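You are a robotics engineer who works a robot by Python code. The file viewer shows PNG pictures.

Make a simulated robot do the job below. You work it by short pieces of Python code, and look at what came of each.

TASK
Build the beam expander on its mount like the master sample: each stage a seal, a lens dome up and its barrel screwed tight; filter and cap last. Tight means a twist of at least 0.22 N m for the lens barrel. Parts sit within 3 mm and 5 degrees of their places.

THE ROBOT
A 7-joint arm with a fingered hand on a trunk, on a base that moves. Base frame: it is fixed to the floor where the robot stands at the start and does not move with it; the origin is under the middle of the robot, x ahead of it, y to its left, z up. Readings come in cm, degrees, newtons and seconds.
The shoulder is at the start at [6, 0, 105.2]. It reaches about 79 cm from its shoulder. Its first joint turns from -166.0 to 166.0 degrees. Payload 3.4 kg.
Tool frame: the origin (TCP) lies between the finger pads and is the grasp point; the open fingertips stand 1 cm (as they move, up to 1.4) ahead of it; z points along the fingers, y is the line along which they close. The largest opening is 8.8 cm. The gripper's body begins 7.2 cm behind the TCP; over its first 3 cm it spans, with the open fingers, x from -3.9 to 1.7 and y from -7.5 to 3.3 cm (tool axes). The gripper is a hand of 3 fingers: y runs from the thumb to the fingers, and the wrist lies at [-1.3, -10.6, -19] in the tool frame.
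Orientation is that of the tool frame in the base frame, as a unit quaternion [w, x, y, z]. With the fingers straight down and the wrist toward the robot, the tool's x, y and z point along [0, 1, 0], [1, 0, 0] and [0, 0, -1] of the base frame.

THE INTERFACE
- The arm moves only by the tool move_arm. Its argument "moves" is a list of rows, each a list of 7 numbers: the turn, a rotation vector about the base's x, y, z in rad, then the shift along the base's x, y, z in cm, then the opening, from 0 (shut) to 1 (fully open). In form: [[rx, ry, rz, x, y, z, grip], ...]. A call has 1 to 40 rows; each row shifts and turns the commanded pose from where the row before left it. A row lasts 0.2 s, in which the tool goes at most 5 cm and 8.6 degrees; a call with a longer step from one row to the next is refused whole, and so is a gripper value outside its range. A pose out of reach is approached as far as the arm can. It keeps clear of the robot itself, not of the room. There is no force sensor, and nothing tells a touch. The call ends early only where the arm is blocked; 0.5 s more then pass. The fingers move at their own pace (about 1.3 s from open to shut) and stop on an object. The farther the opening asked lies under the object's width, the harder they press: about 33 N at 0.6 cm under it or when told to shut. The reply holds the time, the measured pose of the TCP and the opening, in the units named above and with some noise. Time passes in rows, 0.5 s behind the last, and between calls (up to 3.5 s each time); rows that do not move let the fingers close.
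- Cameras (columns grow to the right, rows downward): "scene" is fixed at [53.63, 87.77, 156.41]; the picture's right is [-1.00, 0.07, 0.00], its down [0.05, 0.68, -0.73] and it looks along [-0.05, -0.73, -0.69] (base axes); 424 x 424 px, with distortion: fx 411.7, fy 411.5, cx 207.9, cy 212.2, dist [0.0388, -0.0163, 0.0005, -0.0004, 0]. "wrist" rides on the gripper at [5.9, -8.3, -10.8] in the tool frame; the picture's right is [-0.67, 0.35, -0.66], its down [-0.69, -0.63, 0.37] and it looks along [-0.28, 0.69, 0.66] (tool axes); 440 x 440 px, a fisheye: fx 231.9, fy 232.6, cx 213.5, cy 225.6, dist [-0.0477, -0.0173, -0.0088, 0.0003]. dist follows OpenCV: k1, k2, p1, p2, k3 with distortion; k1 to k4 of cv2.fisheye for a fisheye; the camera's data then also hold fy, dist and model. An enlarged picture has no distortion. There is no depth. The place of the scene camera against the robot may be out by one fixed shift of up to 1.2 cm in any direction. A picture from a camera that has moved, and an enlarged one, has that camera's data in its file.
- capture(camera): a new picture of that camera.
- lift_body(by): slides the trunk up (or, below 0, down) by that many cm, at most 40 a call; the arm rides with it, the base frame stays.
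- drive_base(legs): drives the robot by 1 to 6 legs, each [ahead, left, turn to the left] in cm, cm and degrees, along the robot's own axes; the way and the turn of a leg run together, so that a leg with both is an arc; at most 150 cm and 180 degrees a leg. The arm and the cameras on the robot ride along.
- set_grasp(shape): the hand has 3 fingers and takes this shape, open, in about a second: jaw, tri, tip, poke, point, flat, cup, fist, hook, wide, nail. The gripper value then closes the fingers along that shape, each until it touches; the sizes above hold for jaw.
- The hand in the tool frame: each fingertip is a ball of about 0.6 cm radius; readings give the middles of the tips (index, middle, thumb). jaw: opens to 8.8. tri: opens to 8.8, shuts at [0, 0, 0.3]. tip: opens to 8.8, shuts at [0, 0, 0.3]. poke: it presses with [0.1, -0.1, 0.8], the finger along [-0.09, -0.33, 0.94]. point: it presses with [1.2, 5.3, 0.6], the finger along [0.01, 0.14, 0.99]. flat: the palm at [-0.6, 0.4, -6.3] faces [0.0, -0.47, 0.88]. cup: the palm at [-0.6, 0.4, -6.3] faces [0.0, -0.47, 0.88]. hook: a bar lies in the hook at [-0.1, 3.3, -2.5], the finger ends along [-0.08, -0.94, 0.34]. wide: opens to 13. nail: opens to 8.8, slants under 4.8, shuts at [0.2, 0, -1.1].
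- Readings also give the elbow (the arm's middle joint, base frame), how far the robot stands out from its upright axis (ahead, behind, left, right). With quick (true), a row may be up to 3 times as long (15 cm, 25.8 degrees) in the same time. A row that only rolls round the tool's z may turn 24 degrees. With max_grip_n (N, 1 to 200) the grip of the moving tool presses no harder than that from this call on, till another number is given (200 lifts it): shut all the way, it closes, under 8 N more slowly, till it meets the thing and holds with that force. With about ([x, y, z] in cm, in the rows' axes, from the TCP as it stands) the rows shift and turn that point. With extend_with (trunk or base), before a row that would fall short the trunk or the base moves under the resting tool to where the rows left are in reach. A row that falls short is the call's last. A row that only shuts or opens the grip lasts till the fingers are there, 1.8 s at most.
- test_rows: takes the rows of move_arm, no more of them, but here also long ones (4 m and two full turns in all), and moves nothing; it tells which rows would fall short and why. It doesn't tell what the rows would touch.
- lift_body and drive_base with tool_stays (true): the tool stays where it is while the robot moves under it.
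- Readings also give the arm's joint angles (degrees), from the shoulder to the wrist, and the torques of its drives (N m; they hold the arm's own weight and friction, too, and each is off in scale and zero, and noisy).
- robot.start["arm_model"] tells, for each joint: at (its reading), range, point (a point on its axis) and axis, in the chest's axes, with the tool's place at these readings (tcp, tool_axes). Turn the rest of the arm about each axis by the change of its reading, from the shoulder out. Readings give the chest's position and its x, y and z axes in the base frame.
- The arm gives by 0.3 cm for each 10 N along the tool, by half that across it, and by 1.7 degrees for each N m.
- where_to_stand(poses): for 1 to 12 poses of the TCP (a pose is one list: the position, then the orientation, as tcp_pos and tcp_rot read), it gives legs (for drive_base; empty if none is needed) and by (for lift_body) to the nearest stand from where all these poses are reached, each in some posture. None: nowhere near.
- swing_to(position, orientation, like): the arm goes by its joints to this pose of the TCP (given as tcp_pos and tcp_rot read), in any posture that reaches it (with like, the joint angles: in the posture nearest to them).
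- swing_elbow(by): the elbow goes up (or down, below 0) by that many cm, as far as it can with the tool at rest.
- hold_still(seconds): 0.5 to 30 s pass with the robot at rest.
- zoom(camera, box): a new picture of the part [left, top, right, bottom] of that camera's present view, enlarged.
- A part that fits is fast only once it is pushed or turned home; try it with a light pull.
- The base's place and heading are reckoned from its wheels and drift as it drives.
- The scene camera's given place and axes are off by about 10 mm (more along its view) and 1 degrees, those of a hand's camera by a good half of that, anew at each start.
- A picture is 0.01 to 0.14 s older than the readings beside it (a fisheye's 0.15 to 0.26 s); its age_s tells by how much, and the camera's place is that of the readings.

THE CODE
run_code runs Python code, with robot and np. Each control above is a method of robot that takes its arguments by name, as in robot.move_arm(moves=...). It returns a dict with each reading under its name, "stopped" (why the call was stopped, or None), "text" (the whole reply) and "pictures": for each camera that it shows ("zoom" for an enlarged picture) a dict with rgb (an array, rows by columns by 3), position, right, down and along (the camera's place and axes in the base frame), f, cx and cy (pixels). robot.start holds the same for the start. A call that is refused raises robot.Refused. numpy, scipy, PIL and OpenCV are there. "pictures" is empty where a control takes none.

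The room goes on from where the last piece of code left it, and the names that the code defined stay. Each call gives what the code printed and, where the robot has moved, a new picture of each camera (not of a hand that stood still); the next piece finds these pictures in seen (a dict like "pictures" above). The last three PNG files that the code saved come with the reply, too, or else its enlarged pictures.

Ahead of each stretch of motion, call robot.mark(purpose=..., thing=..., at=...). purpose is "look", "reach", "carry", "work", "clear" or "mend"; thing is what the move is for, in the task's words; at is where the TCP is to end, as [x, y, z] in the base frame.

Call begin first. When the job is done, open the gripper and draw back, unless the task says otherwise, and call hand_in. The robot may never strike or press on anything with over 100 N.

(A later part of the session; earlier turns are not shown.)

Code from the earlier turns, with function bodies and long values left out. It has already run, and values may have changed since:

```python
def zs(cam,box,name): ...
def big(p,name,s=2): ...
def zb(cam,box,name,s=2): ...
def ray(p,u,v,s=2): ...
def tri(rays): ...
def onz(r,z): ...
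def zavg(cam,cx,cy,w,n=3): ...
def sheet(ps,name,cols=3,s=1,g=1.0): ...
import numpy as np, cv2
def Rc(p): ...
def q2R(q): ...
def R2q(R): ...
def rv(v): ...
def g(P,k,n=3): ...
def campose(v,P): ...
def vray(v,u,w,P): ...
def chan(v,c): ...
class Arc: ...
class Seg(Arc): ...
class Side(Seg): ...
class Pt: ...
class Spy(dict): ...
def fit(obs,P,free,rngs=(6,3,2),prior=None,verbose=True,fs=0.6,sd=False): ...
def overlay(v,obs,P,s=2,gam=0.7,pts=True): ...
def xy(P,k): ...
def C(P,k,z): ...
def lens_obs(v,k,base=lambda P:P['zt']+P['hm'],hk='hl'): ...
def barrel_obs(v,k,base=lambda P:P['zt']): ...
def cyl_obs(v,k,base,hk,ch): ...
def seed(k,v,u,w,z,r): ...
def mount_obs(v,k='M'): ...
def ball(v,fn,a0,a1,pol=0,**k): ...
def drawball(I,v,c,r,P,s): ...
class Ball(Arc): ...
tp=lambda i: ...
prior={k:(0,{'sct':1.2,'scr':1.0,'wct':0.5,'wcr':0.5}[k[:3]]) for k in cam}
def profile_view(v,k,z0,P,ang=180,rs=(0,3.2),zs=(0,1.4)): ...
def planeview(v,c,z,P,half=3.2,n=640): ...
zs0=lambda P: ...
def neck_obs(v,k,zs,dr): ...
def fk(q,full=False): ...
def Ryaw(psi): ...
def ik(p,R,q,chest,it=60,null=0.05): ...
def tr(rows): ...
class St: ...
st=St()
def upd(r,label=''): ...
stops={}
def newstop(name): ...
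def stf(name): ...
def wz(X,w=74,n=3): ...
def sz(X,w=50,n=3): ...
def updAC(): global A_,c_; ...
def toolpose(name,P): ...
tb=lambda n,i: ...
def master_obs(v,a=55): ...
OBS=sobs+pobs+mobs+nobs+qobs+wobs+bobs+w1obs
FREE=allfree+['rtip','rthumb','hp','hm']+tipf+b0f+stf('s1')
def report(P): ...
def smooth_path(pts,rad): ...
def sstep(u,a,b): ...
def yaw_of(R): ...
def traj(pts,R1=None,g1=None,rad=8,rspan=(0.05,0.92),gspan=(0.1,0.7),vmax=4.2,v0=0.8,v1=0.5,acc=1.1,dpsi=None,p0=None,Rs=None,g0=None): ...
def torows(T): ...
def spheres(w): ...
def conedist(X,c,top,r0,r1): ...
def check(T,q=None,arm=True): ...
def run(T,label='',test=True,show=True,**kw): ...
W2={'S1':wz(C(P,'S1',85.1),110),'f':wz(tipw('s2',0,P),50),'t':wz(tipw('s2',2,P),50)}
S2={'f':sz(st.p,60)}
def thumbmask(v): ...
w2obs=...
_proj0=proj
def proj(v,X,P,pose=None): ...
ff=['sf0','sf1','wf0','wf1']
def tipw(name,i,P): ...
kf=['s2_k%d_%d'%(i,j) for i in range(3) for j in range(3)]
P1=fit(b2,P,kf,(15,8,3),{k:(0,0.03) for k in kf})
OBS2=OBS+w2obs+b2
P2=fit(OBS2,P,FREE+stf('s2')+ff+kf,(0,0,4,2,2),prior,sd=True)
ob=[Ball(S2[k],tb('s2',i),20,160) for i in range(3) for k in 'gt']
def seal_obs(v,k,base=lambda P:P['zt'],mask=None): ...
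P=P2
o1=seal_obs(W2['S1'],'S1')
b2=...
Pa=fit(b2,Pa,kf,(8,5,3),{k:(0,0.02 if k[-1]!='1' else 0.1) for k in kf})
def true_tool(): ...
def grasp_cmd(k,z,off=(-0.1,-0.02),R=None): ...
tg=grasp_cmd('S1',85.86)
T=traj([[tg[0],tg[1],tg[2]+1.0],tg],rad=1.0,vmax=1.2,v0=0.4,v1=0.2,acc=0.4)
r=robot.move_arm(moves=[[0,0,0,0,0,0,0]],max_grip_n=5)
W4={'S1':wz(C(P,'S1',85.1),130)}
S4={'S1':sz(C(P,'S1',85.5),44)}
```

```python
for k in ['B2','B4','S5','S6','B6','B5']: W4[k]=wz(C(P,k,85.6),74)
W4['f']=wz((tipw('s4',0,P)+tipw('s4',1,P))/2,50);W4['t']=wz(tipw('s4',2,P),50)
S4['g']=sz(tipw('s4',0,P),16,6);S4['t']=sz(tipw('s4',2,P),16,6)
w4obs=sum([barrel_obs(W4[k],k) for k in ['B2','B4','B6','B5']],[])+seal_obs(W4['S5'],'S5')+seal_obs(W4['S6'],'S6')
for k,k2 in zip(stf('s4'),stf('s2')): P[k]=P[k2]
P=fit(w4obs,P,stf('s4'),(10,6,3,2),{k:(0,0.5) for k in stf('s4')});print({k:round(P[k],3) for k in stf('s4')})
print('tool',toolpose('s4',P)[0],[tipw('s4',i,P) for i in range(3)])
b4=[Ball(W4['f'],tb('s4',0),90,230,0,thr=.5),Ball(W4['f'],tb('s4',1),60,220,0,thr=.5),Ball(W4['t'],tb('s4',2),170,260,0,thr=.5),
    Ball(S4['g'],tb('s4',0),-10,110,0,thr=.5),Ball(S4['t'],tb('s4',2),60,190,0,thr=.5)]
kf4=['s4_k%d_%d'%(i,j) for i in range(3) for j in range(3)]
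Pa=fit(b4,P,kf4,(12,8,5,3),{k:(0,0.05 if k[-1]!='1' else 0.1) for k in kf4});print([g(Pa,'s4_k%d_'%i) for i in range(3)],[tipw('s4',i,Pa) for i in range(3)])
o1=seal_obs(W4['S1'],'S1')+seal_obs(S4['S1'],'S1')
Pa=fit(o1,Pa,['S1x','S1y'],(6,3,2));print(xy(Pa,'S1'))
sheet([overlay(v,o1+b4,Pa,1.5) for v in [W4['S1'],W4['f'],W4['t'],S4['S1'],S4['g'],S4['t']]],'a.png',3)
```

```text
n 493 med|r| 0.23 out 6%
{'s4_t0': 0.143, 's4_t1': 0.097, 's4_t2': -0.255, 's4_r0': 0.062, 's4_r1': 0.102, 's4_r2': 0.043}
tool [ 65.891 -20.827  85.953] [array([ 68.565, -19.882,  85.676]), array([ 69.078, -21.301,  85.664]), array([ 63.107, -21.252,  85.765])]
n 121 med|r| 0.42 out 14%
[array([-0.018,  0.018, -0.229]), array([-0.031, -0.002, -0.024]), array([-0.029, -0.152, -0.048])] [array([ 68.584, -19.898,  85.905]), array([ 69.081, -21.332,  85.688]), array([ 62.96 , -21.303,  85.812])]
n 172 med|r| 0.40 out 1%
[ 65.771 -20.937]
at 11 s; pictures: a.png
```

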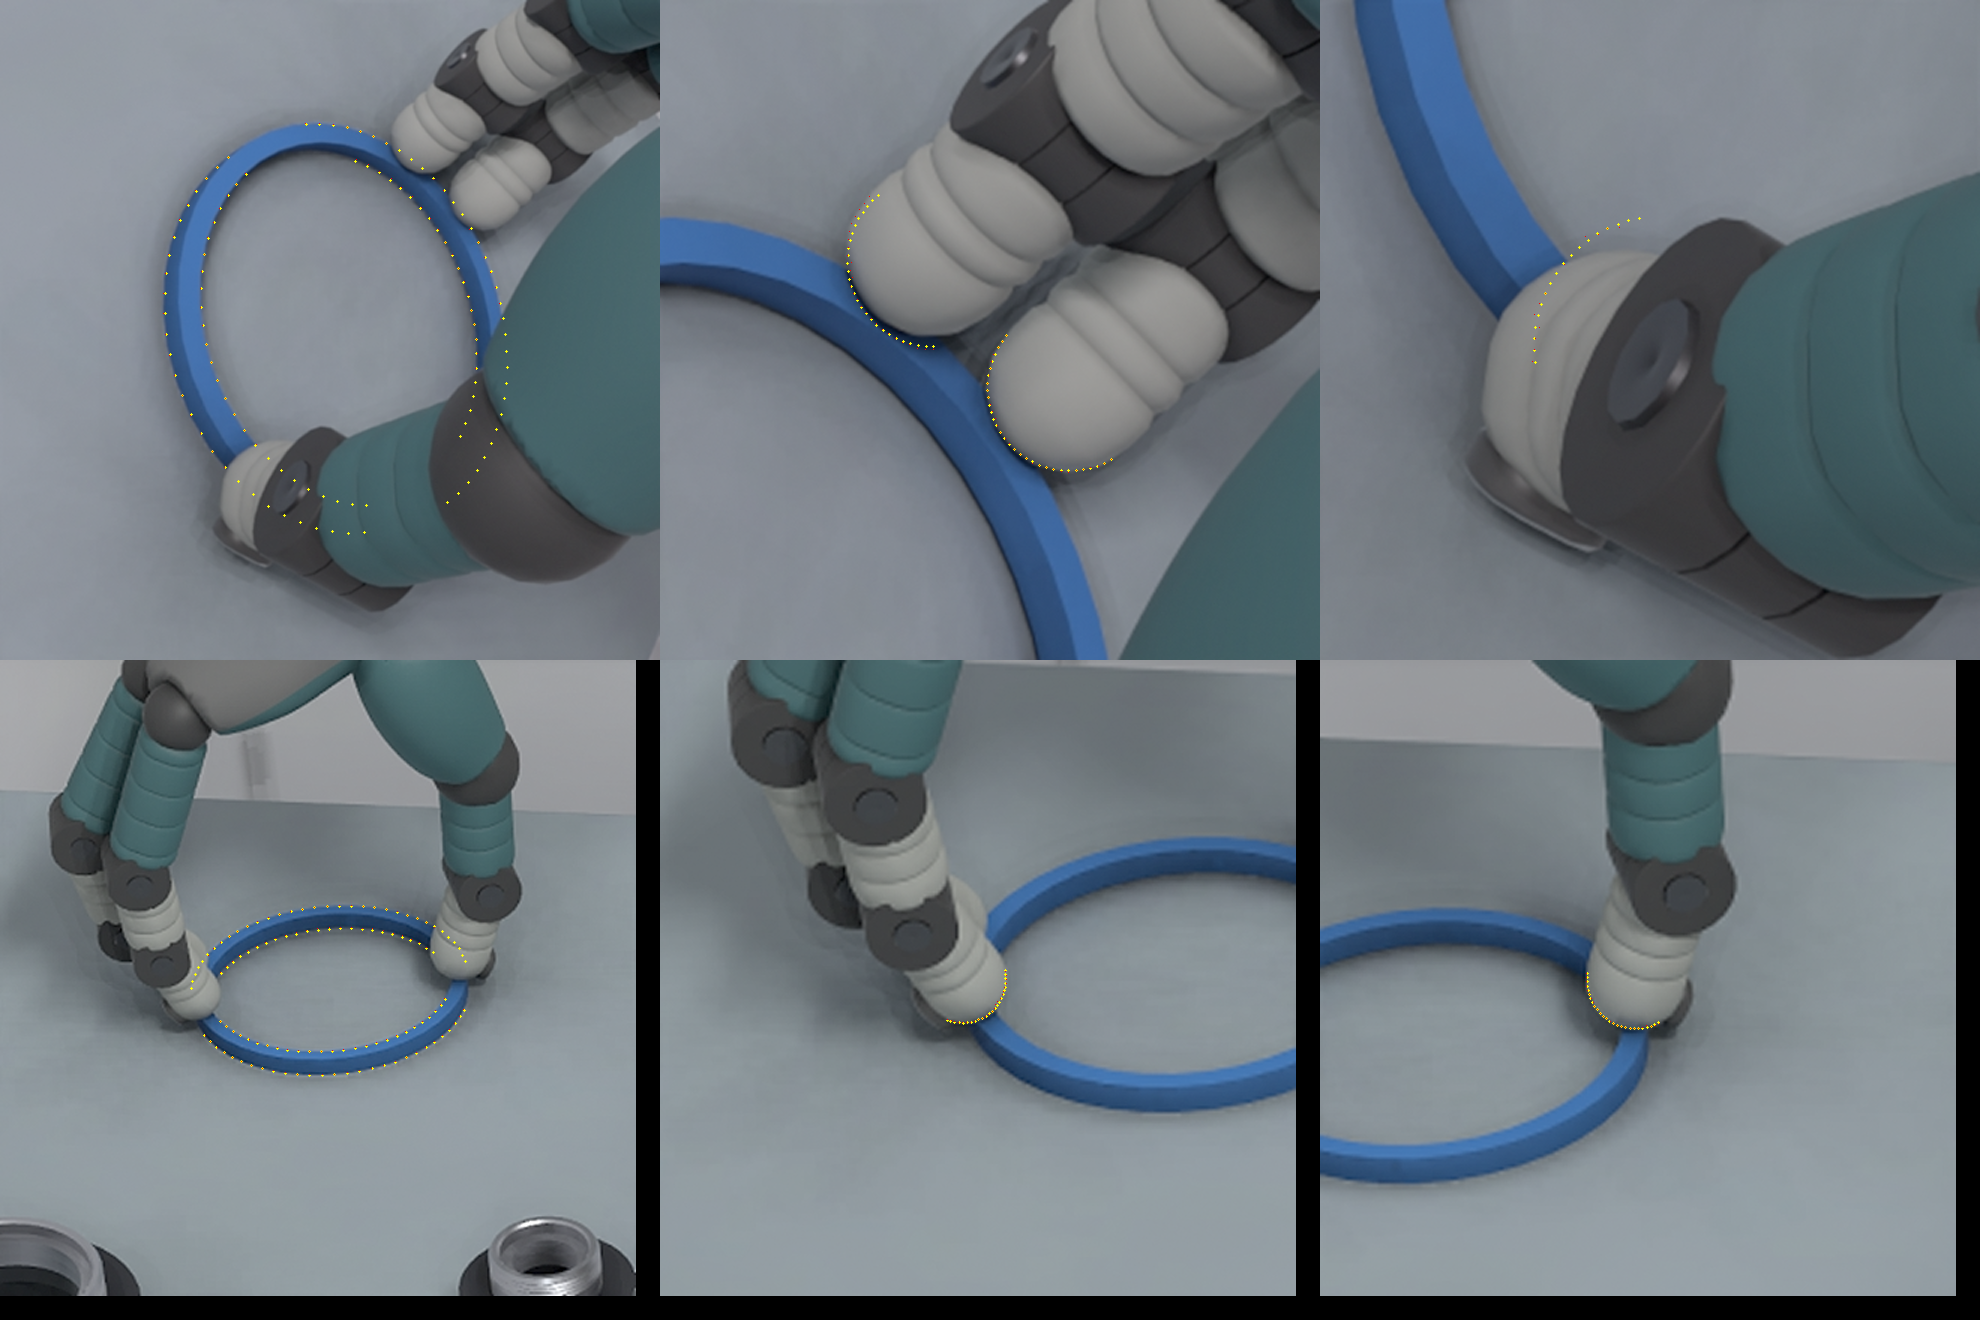

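```python
def fishobs(name):
    v=stops[name]['f']; v['st']=name+'_'; v['tcp']=stops[name]['p']
    ob=sum([barrel_obs(v,k)[:2] for k in ['B2','B6','B5']],[])
    for k in ['S5','S6']:
        ob+=seal_obs(v,k)[:2]
    return ob
for n in ['s2','s3','s4']:
    Pb=dict(P)
    for k,k2 in zip(stf(n),stf('s2')): Pb[k]=P[k2]
    ob=fishobs(n); Pb=fit(ob,Pb,stf(n),(3,2,1.5),{k:(0,0.3) for k in stf(n)})
    print(n,toolpose(n,Pb)[0],g(Pb,n+'_r'),stops[n]['p'],stops[n]['pc'],fk(stops[n]['q'])[0]+np.array([9.06,10.05,100.16]))
Pa['s4_k2_1']=-0.3;Pa['s4_k2_2']=-0.2;Pa['s4_k2_0']=0.05
b4=[Ball(W4['f'],tb('s4',0),90,230,0,thr=.5),Ball(W4['f'],tb('s4',1),60,220,0,thr=.5),Ball(W4['t'],tb('s4',2),170,250,-1,'R',thr=.5),
    Ball(S4['g'],tb('s4',0),-10,110,0,thr=.5),Ball(S4['t'],tb('s4',2),60,190,0,thr=.5)]
Pa=fit(b4,Pa,kf4,(25,15,8,5,3),{k:(0,0.3) for k in kf4});print([g(Pa,'s4_k%d_'%i) for i in range(3)],[tipw('s4',i,Pa) for i in range(3)])
sheet([cv2.resize(stops[n]['f']['rgb'][180:340,140:300],None,fx=4,fy=4,interpolation=cv2.INTER_CUBIC) for n in ['s2','s3','s4']]+[overlay(v,o1+b4,Pa,1.45) for v in [W4['f'],W4['t'],S4['t']]],'a.png',3)
```

```text
n 276 med|r| 0.21 out 0%
s2 [ 66.483 -21.312  88.122] [-0.114  0.21   0.038] [ 66.41 -21.29  88.23] [ 66.43  -21.239  88.241] [ 66.472 -21.178  88.173]
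n 289 med|r| 0.25 out 0%
s3 [ 65.907 -20.81   86.03 ] [0.015 0.201 0.07 ] [ 65.93 -20.84  85.97] [ 65.806 -20.822  86.12 ] [ 65.887 -20.798  85.993]
n 290 med|r| 0.24 out 0%
s4 [ 65.886 -20.812  85.964] [-0.048  0.231  0.094] [ 65.79 -20.87  86.22] [ 65.749 -20.924  86.208] [ 65.88  -20.728  86.115]
n 116 med|r| 0.33 out 3%
[array([ 0.045,  0.022, -0.294]), array([-0.012, -0.034, -0.058]), array([-0.072, -0.15 , -0.025])] [array([ 68.579, -19.835,  85.969]), array([ 69.046, -21.318,  85.722]), array([ 62.968, -21.344,  85.79 ])]
at 11 s; pictures: a.png
```

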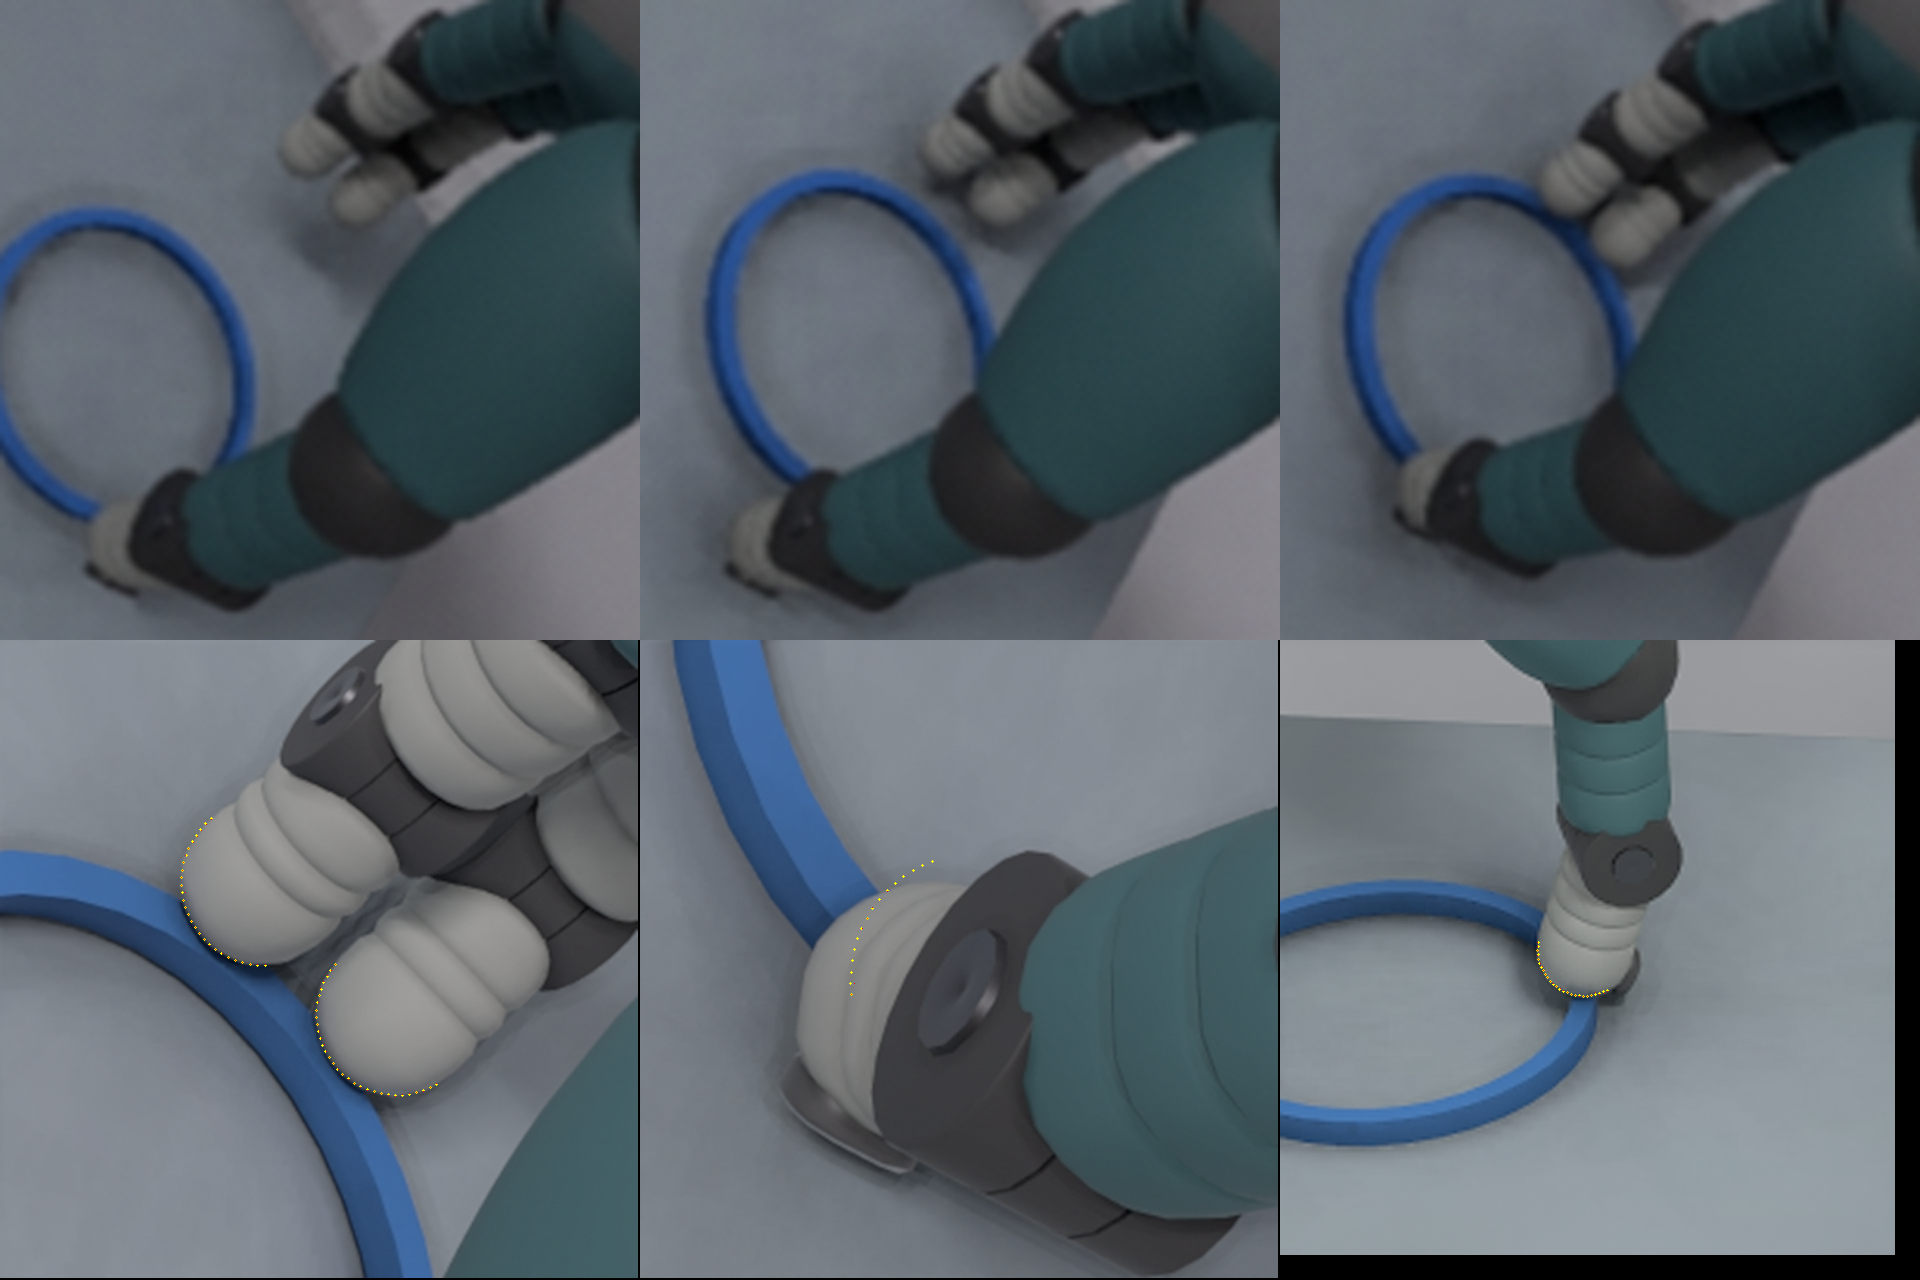

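```python
robot.mark(purpose='mend',thing='seal of stage 1',at=[65.8,-20.85,85.8])
def step(d,gr=None,n=1,label='',dR=None,show=True,**kw):
    gr=st.g if gr is None else gr; d=np.array(d,float); dR=np.zeros(3) if dR is None else np.array(dR,float)
    return run([(st.cp+d*(i+1)/n,rv(dR*(i+1)/n)@st.cR,gr) for i in range(n)],label,test=False,show=show,**kw)
gr=6.6/8.8
T=[(st.cp,st.cR,gr)]+[(st.cp+np.array([-0.11,0,-0.33])*k,st.cR,gr) for k in (0.5,1)]
run(T,'reopen, down',test=False)
newstop('s5');updAC();print(stops['s5']['pc']-st.cp)
def locate(name,keys,w=74,rngs=(10,6,3,2)):
    global P
    V={k:wz(C(P,k,85.6),w) for k in keys}
    ob=[]
    for k in keys: ob+= barrel_obs(V[k],k) if k[0]=='B' else seal_obs(V[k],k) if k[0]=='S' else lens_obs(V[k],k)
    P=fit(ob,P,stf(name),rngs,{k:(0,0.4) for k in stf(name)});print('tool',toolpose(name,P)[0],g(P,name+'_t'),g(P,name+'_r'))
    return V,ob
V5,o5=locate('s5',['B2','B4','S5','S6','B6','B5'])
W5={'S1':wz(C(P,'S1',85.1),130),'f':wz((tipw('s5',0,P)+tipw('s5',1,P))/2,50),'t':wz(tipw('s5',2,P),50)}
S5_={'S1':sz(C(P,'S1',85.5),44),'g':sz(tipw('s5',0,P),16,6),'t':sz(tipw('s5',2,P),16,6)}
o1=seal_obs(W5['S1'],'S1')+seal_obs(S5_['S1'],'S1')
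P=fit(o1,P,['S1x','S1y'],(10,6,3,2));print(xy(P,'S1'))
b5=[Ball(W5['f'],tb('s5',0),90,230,0,thr=.5),Ball(W5['f'],tb('s5',1),60,220,0,thr=.5),Ball(W5['t'],tb('s5',2),150,230,0,thr=.5),
    Ball(S5_['g'],tb('s5',0),-10,110,0,thr=.5),Ball(S5_['t'],tb('s5',2),60,190,0,thr=.5)]
print([tipw('s5',i,P) for i in range(3)])
sheet([overlay(v,o1+b5,P,1.45) for v in list(W5.values())+list(S5_.values())],'a.png',3)
```

```text
reopen, down t 12.8 tcp [ 65.72 -20.77  85.91] err [ 0.12 -0.21  0.23] rot err [ 0.12 -0.56  0.03] w 6.75 tips [[0.46, 3.87, 0.36], [-1.01, 3.99, 0.35], [-0.03, -3.9, 0.24]] q [-108.1, -71.8, -108.7, 62.4, -47.4, 48.8, -29.9] tq [0.34, 7.47, 1.67, -1.7, -0.07, 0.42, -0.02]
[ 0.056 -0.181  0.324]
n 492 med|r| 0.23 out 5%
tool [ 65.789 -20.772  85.799] [ 0.135 -0.035 -0.205] [ 0.044  0.118 -0.029]
n 190 med|r| 0.43 out 0%
[ 66.016 -20.89 ]
[array([ 69.544, -19.748,  85.492]), array([ 69.853, -21.236,  85.452]), array([ 61.977, -21.352,  85.531])]
at 13 s; pictures: scene, wrist, a.png
```

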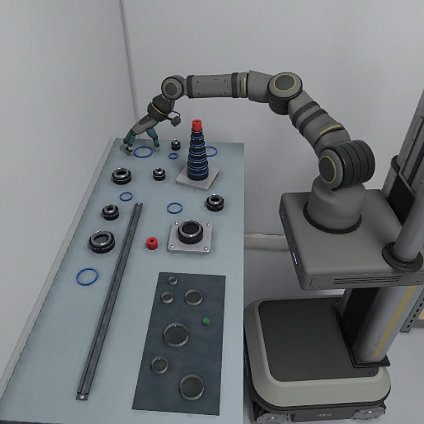

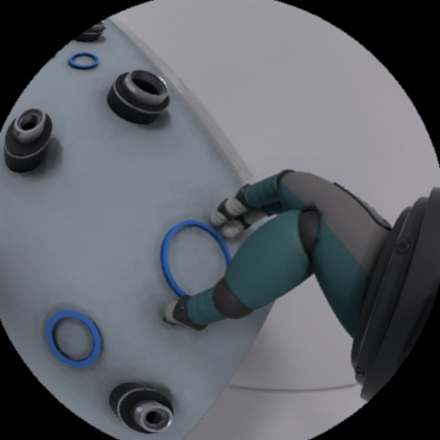

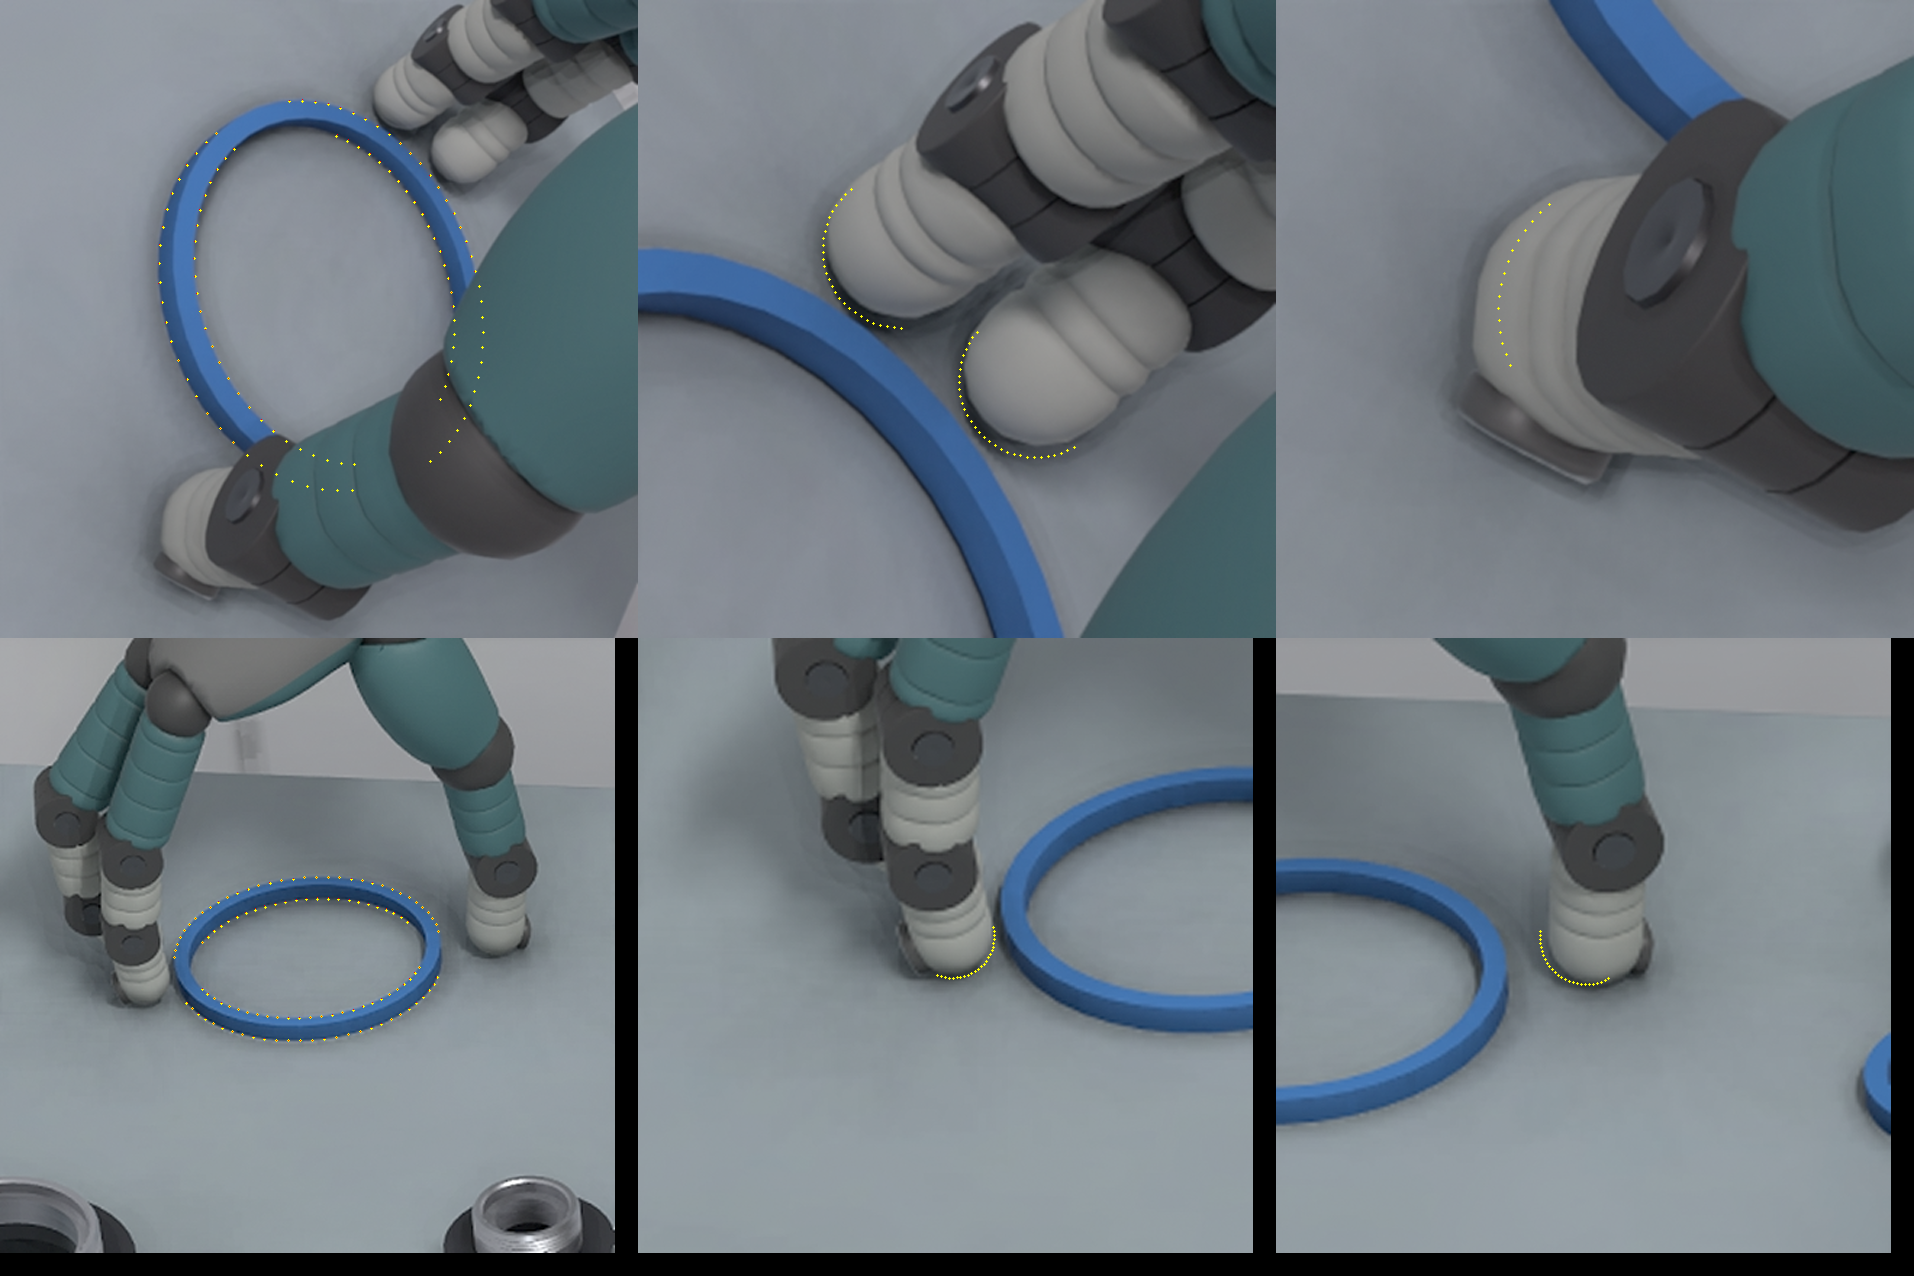

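```python
r=step([0.05,0,0.05],5.2/8.8,1,'close S1',max_grip_n=5)
newstop('s6');updAC()
W6={'S1':wz(C(P,'S1',85.1),130),'f':wz((tipw('s6',0,P)+tipw('s6',1,P))/2,50),'t':wz(tipw('s6',2,P),50)}
S6_={'S1':sz(C(P,'S1',85.5),44),'g':sz(tipw('s6',0,P),16,6),'t':sz(tipw('s6',2,P),16,6)}
sheet([overlay(v,[],P,1.45) for v in list(W6.values())+list(S6_.values())],'a.png',3)
```

```text
close S1 t 13.6 tcp [ 65.71 -20.75  85.94] err [ 0.06 -0.19  0.21] rot err [ 0.11 -0.4   0.03] w 5.82 tips [[0.45, 3.34, 0.39], [-0.91, 3.49, 0.26], [0.04, -3.51, 0.29]] q [-108.1, -71.8, -108.7, 62.3, -47.4, 49.0, -29.9] tq [-0.05, 7.15, 1.48, -1.75, -0.11, 0.19, -0.03]
at 14 s; pictures: scene, wrist, a.png
```

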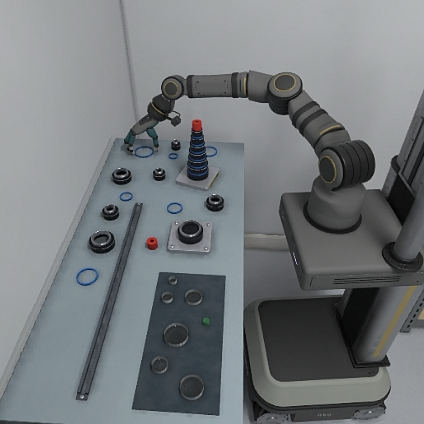

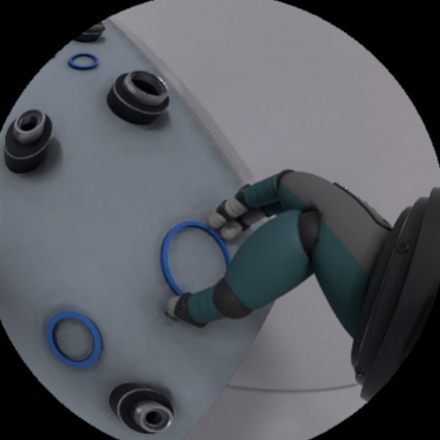

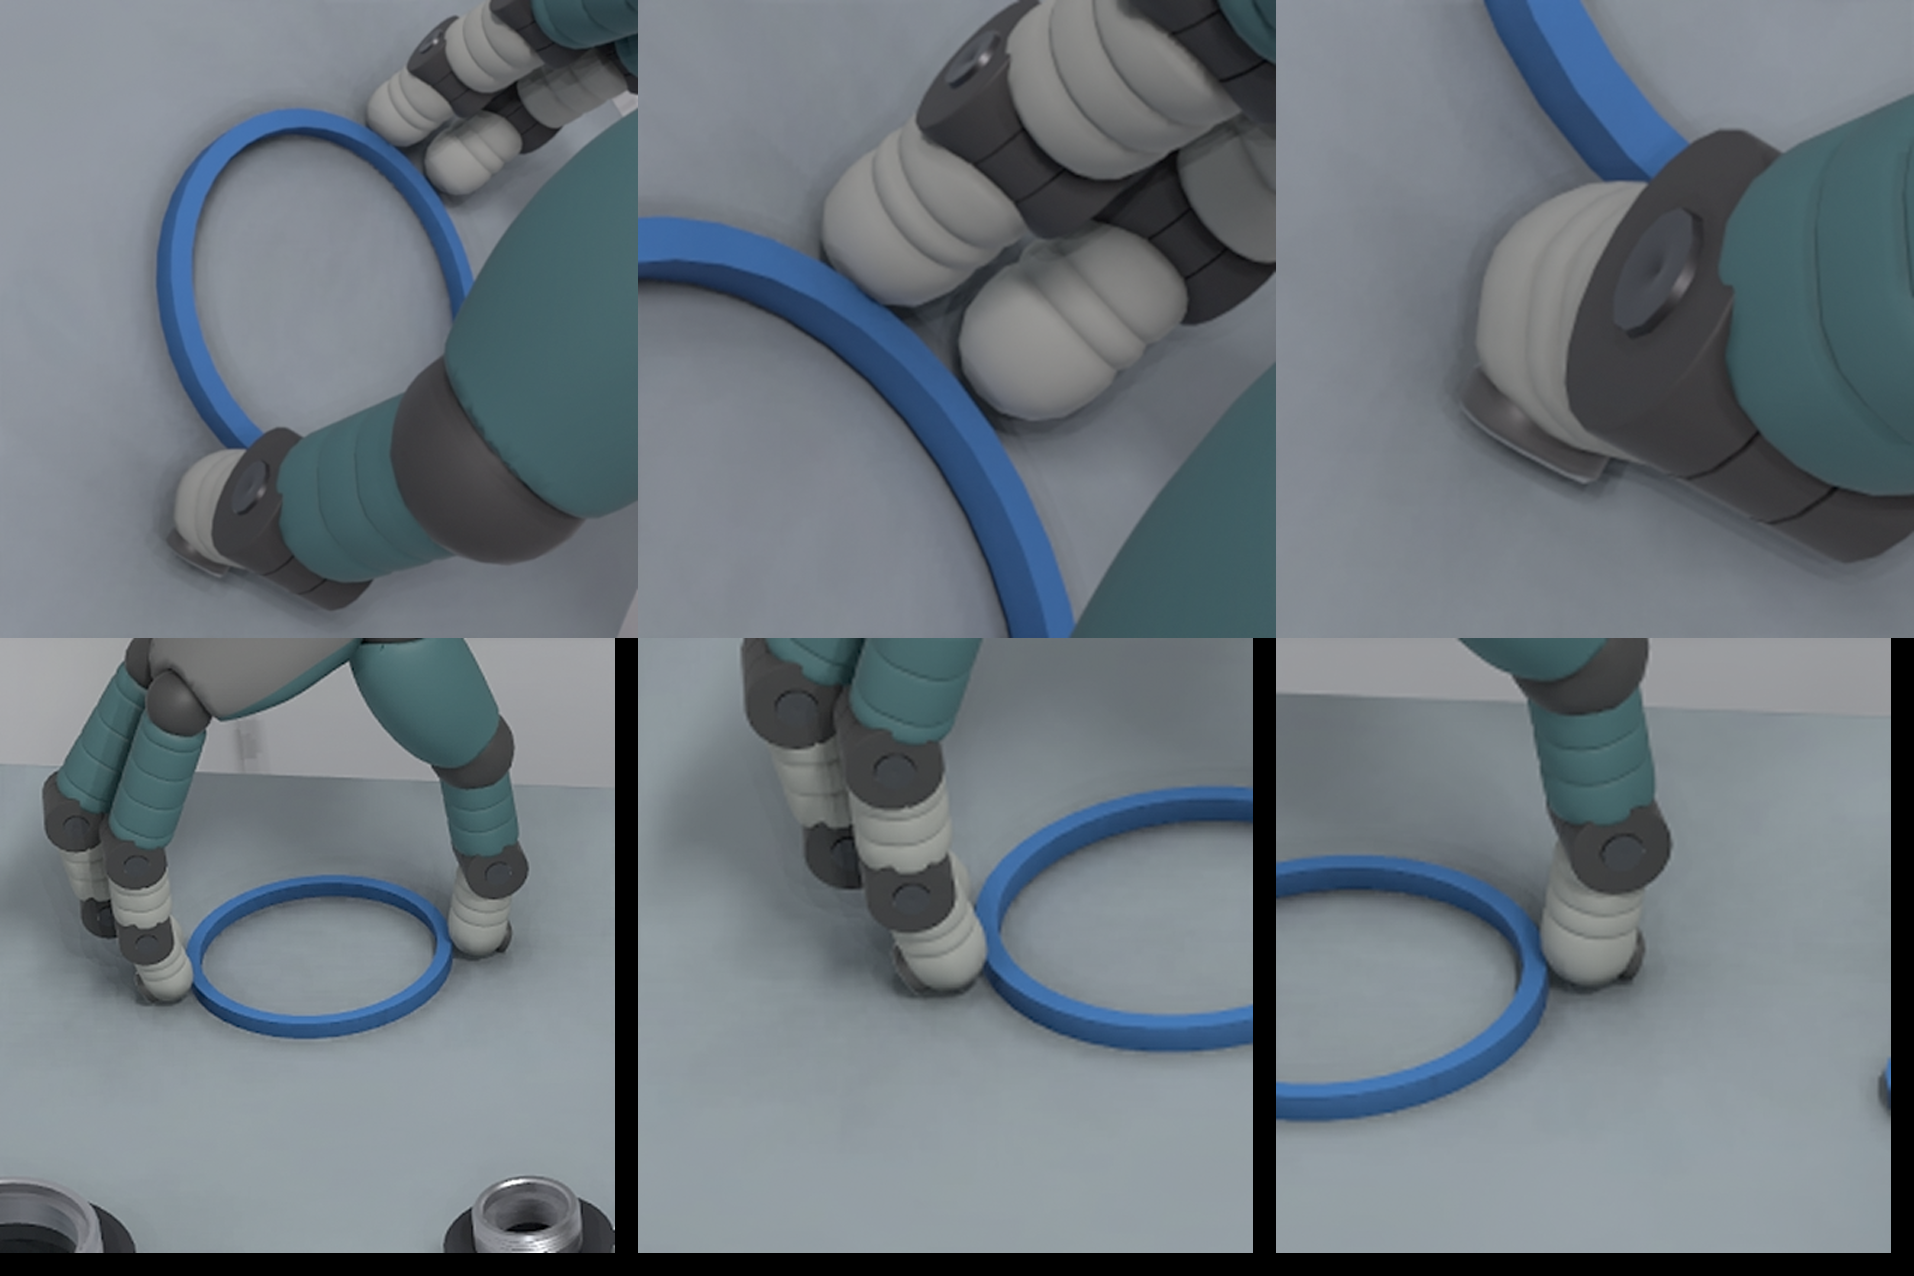

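```python
robot.mark(purpose='carry',thing='seal of stage 1',at=[52.55,17.4,89.0])
T=[(st.cp+np.array([0,0,z]),st.cR,st.g) for z in (0.3,0.9,1.7,2.5,3.0)]
run(T,'lift S1',test=False)
newstop('s7');updAC()
W7={'S1':wz(st.p-[0,0,0.7],130)};S7_={'S1':sz(st.p-[0,0,0.7],44)}
sheet([overlay(v,[],P,2) for v in list(W7.values())+list(S7_.values())],'a.png',2)
```

```text
lift S1 t 15.1 tcp [ 65.74 -20.59  88.79] err [ 0.09 -0.03  0.06] rot err [ 0.17 -0.15  0.11] w 5.16 tips [[0.53, 3.25, 0.42], [-0.91, 3.24, 0.35], [0.06, -3.16, 0.29]] q [-108.6, -69.4, -107.2, 60.6, -46.3, 52.4, -29.4] tq [1.2, 8.79, 2.99, -2.47, 0.2, -0.3, -0.07]
at 15 s; pictures: scene, wrist, a.png
```

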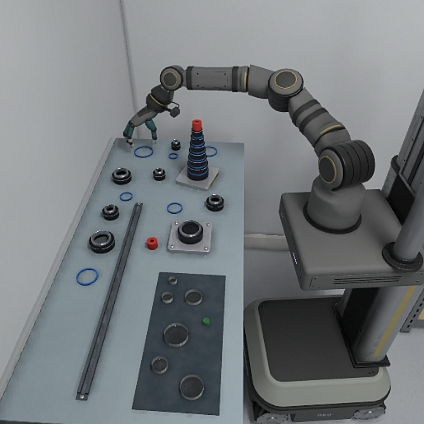

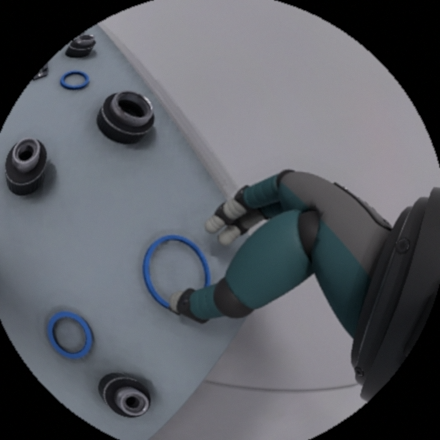

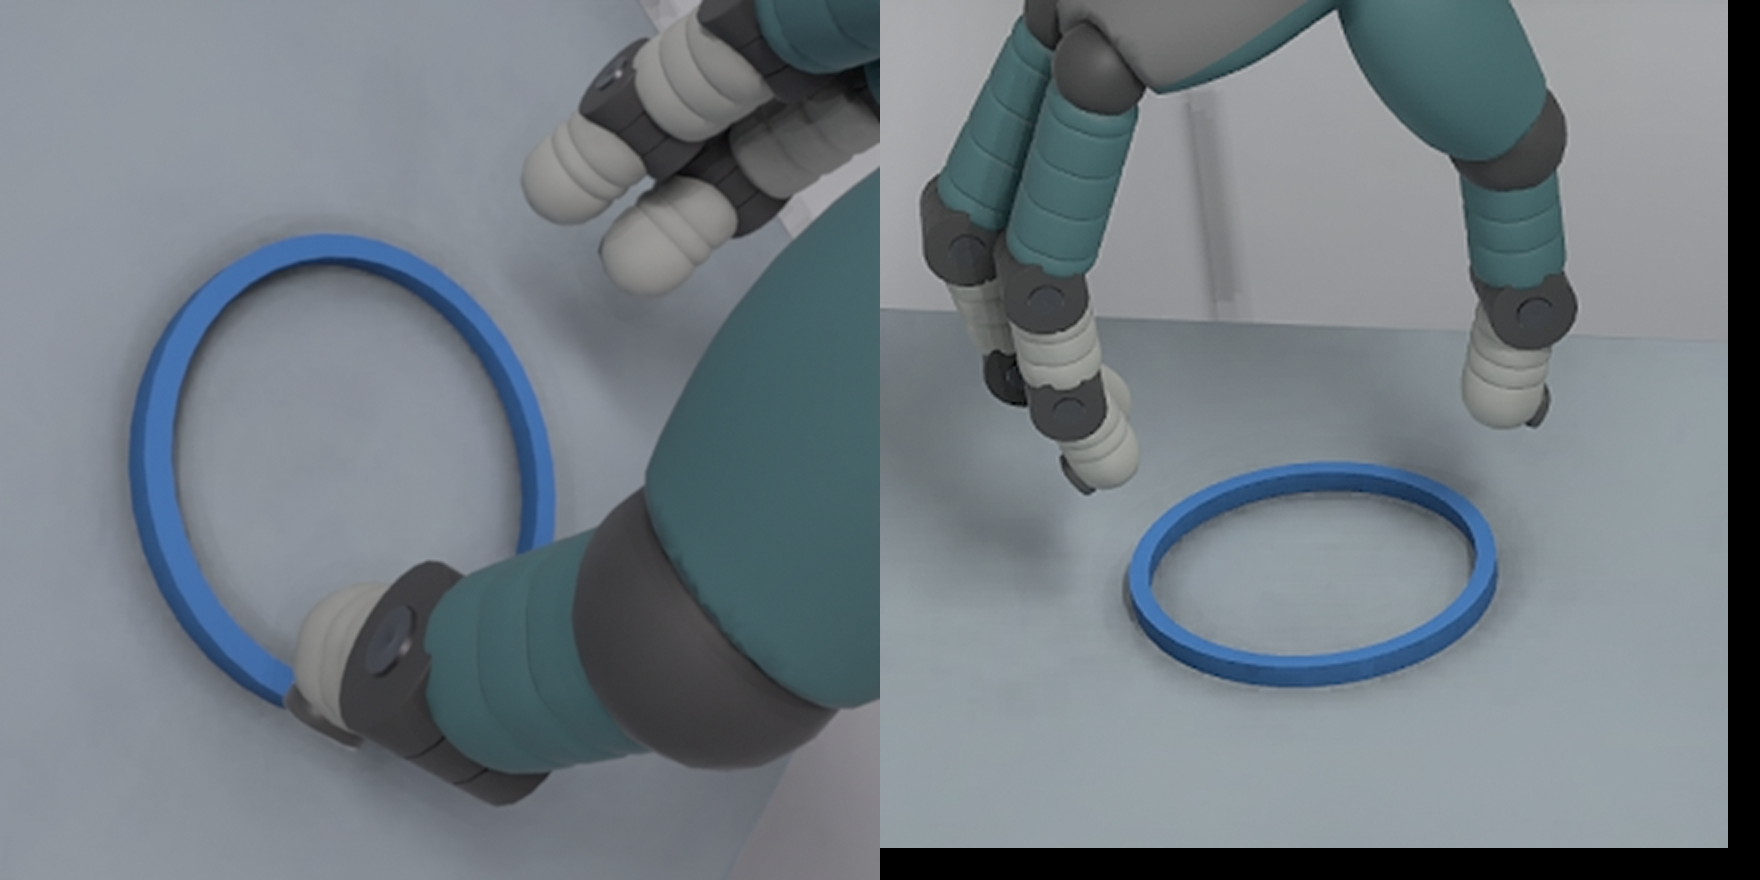

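```python
for k,k2 in zip(stf('s6'),stf('s5')): P[k]=P[k2]
def fit_tips(name,Wv,Sv,P,init=None):
    ks=[name+'_k%d_%d'%(i,j) for i in range(3) for j in range(3)]
    ob=[Ball(Wv['f'],tb(name,0),80,230,-1,'R',thr=.5),Ball(Wv['f'],tb(name,1),60,220,-1,'R',thr=.5),Ball(Wv['t'],tb(name,2),160,240,-1,'R',thr=.5),
        Ball(Sv['g'],tb(name,0),-10,110,-1,'R',thr=.5),Ball(Sv['t'],tb(name,2),60,190,-1,'R',thr=.5)]
    Pq=dict(P)
    if init: Pq=fit(init,Pq,ks,(0,),{k:(0,0.2) for k in ks})
    return fit(ob,Pq,ks,(8,5,3),{k:(0,0.2) for k in ks}),ob
V=dict(W6)
# hand pose at s6 from the wide picture, tied to s5's
Pb=dict(P)
for n in ('s5','s6'):
    Pb=fit(fishobs(n),Pb,stf(n)[:3],(3,2,1.5),{k:(0,0.3) for k in stf(n)},verbose=False);print(n,toolpose(n,Pb)[0])
d=toolpose('s5',P)[0]-toolpose('s5',Pb)[0]
for j in range(3): P['s6_t%d'%j]=Pb['s6_t%d'%j]+d[j]
tw=lambda n,i:(lambda P:tipw(n,i,P))
init=[Pt(W6['f'],tw('s6',0),((903-638)/1.45,222/1.45)),Pt(W6['f'],tw('s6',1),((1040-638)/1.45,340/1.45)),Pt(W6['t'],tw('s6',2),((1605-1276)/1.45,312/1.45)),
      Pt(S6_['g'],tw('s6',0),((945-638)/1.45,(950-638)/1.45)),Pt(S6_['t'],tw('s6',2),((1589-1276)/1.45,(940-638)/1.45))]
Pa,b6=fit_tips('s6',W6,S6_,P,init)
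o1=seal_obs(W6['S1'],'S1')+seal_obs(S6_['S1'],'S1')
Pa=fit(o1,Pa,['S1x','S1y'],(10,6,3,2));print(xy(Pa,'S1'),Pa['zt'])
for i in range(3):
    t=tipw('s6',i,Pa);print(t,'radial',np.linalg.norm(t[:2]-xy(Pa,'S1')),g(Pa,'s6_k%d_'%i))
sheet([overlay(v,o1+b6,Pa,1.45) for v in list(W6.values())+list(S6_.values())],'a.png',3)
n1=sz(tipw('s7',0,P),10,8);n2=sz(tipw('s7',2,P),10,8);n3=wz(tipw('s7',2,P),36,6)
sheet([overlay(v,[],P,1.45) for v in (n1,n2,n3)],'b.png',3)
```

```text
s5 [ 65.787 -20.766  85.767]
s6 [ 65.811 -20.732  85.802]
n 10 med|r| 0.54 out 30%
n 110 med|r| 0.64 out 25%
n 131 med|r| 0.46 out 18%
[ 65.999 -20.869] 84.99668025495052
[ 69.135 -19.681  85.741] radial 3.3534904634534985 [ 0.093  0.099 -0.274]
[ 69.644 -21.105  85.599] radial 3.6531695988851287 [ 0.018  0.274 -0.053]
[ 62.206 -21.13   85.669] radial 3.801178102458759 [ 0.082 -0.168 -0.167]
at 15 s; pictures: a.png, b.png
```

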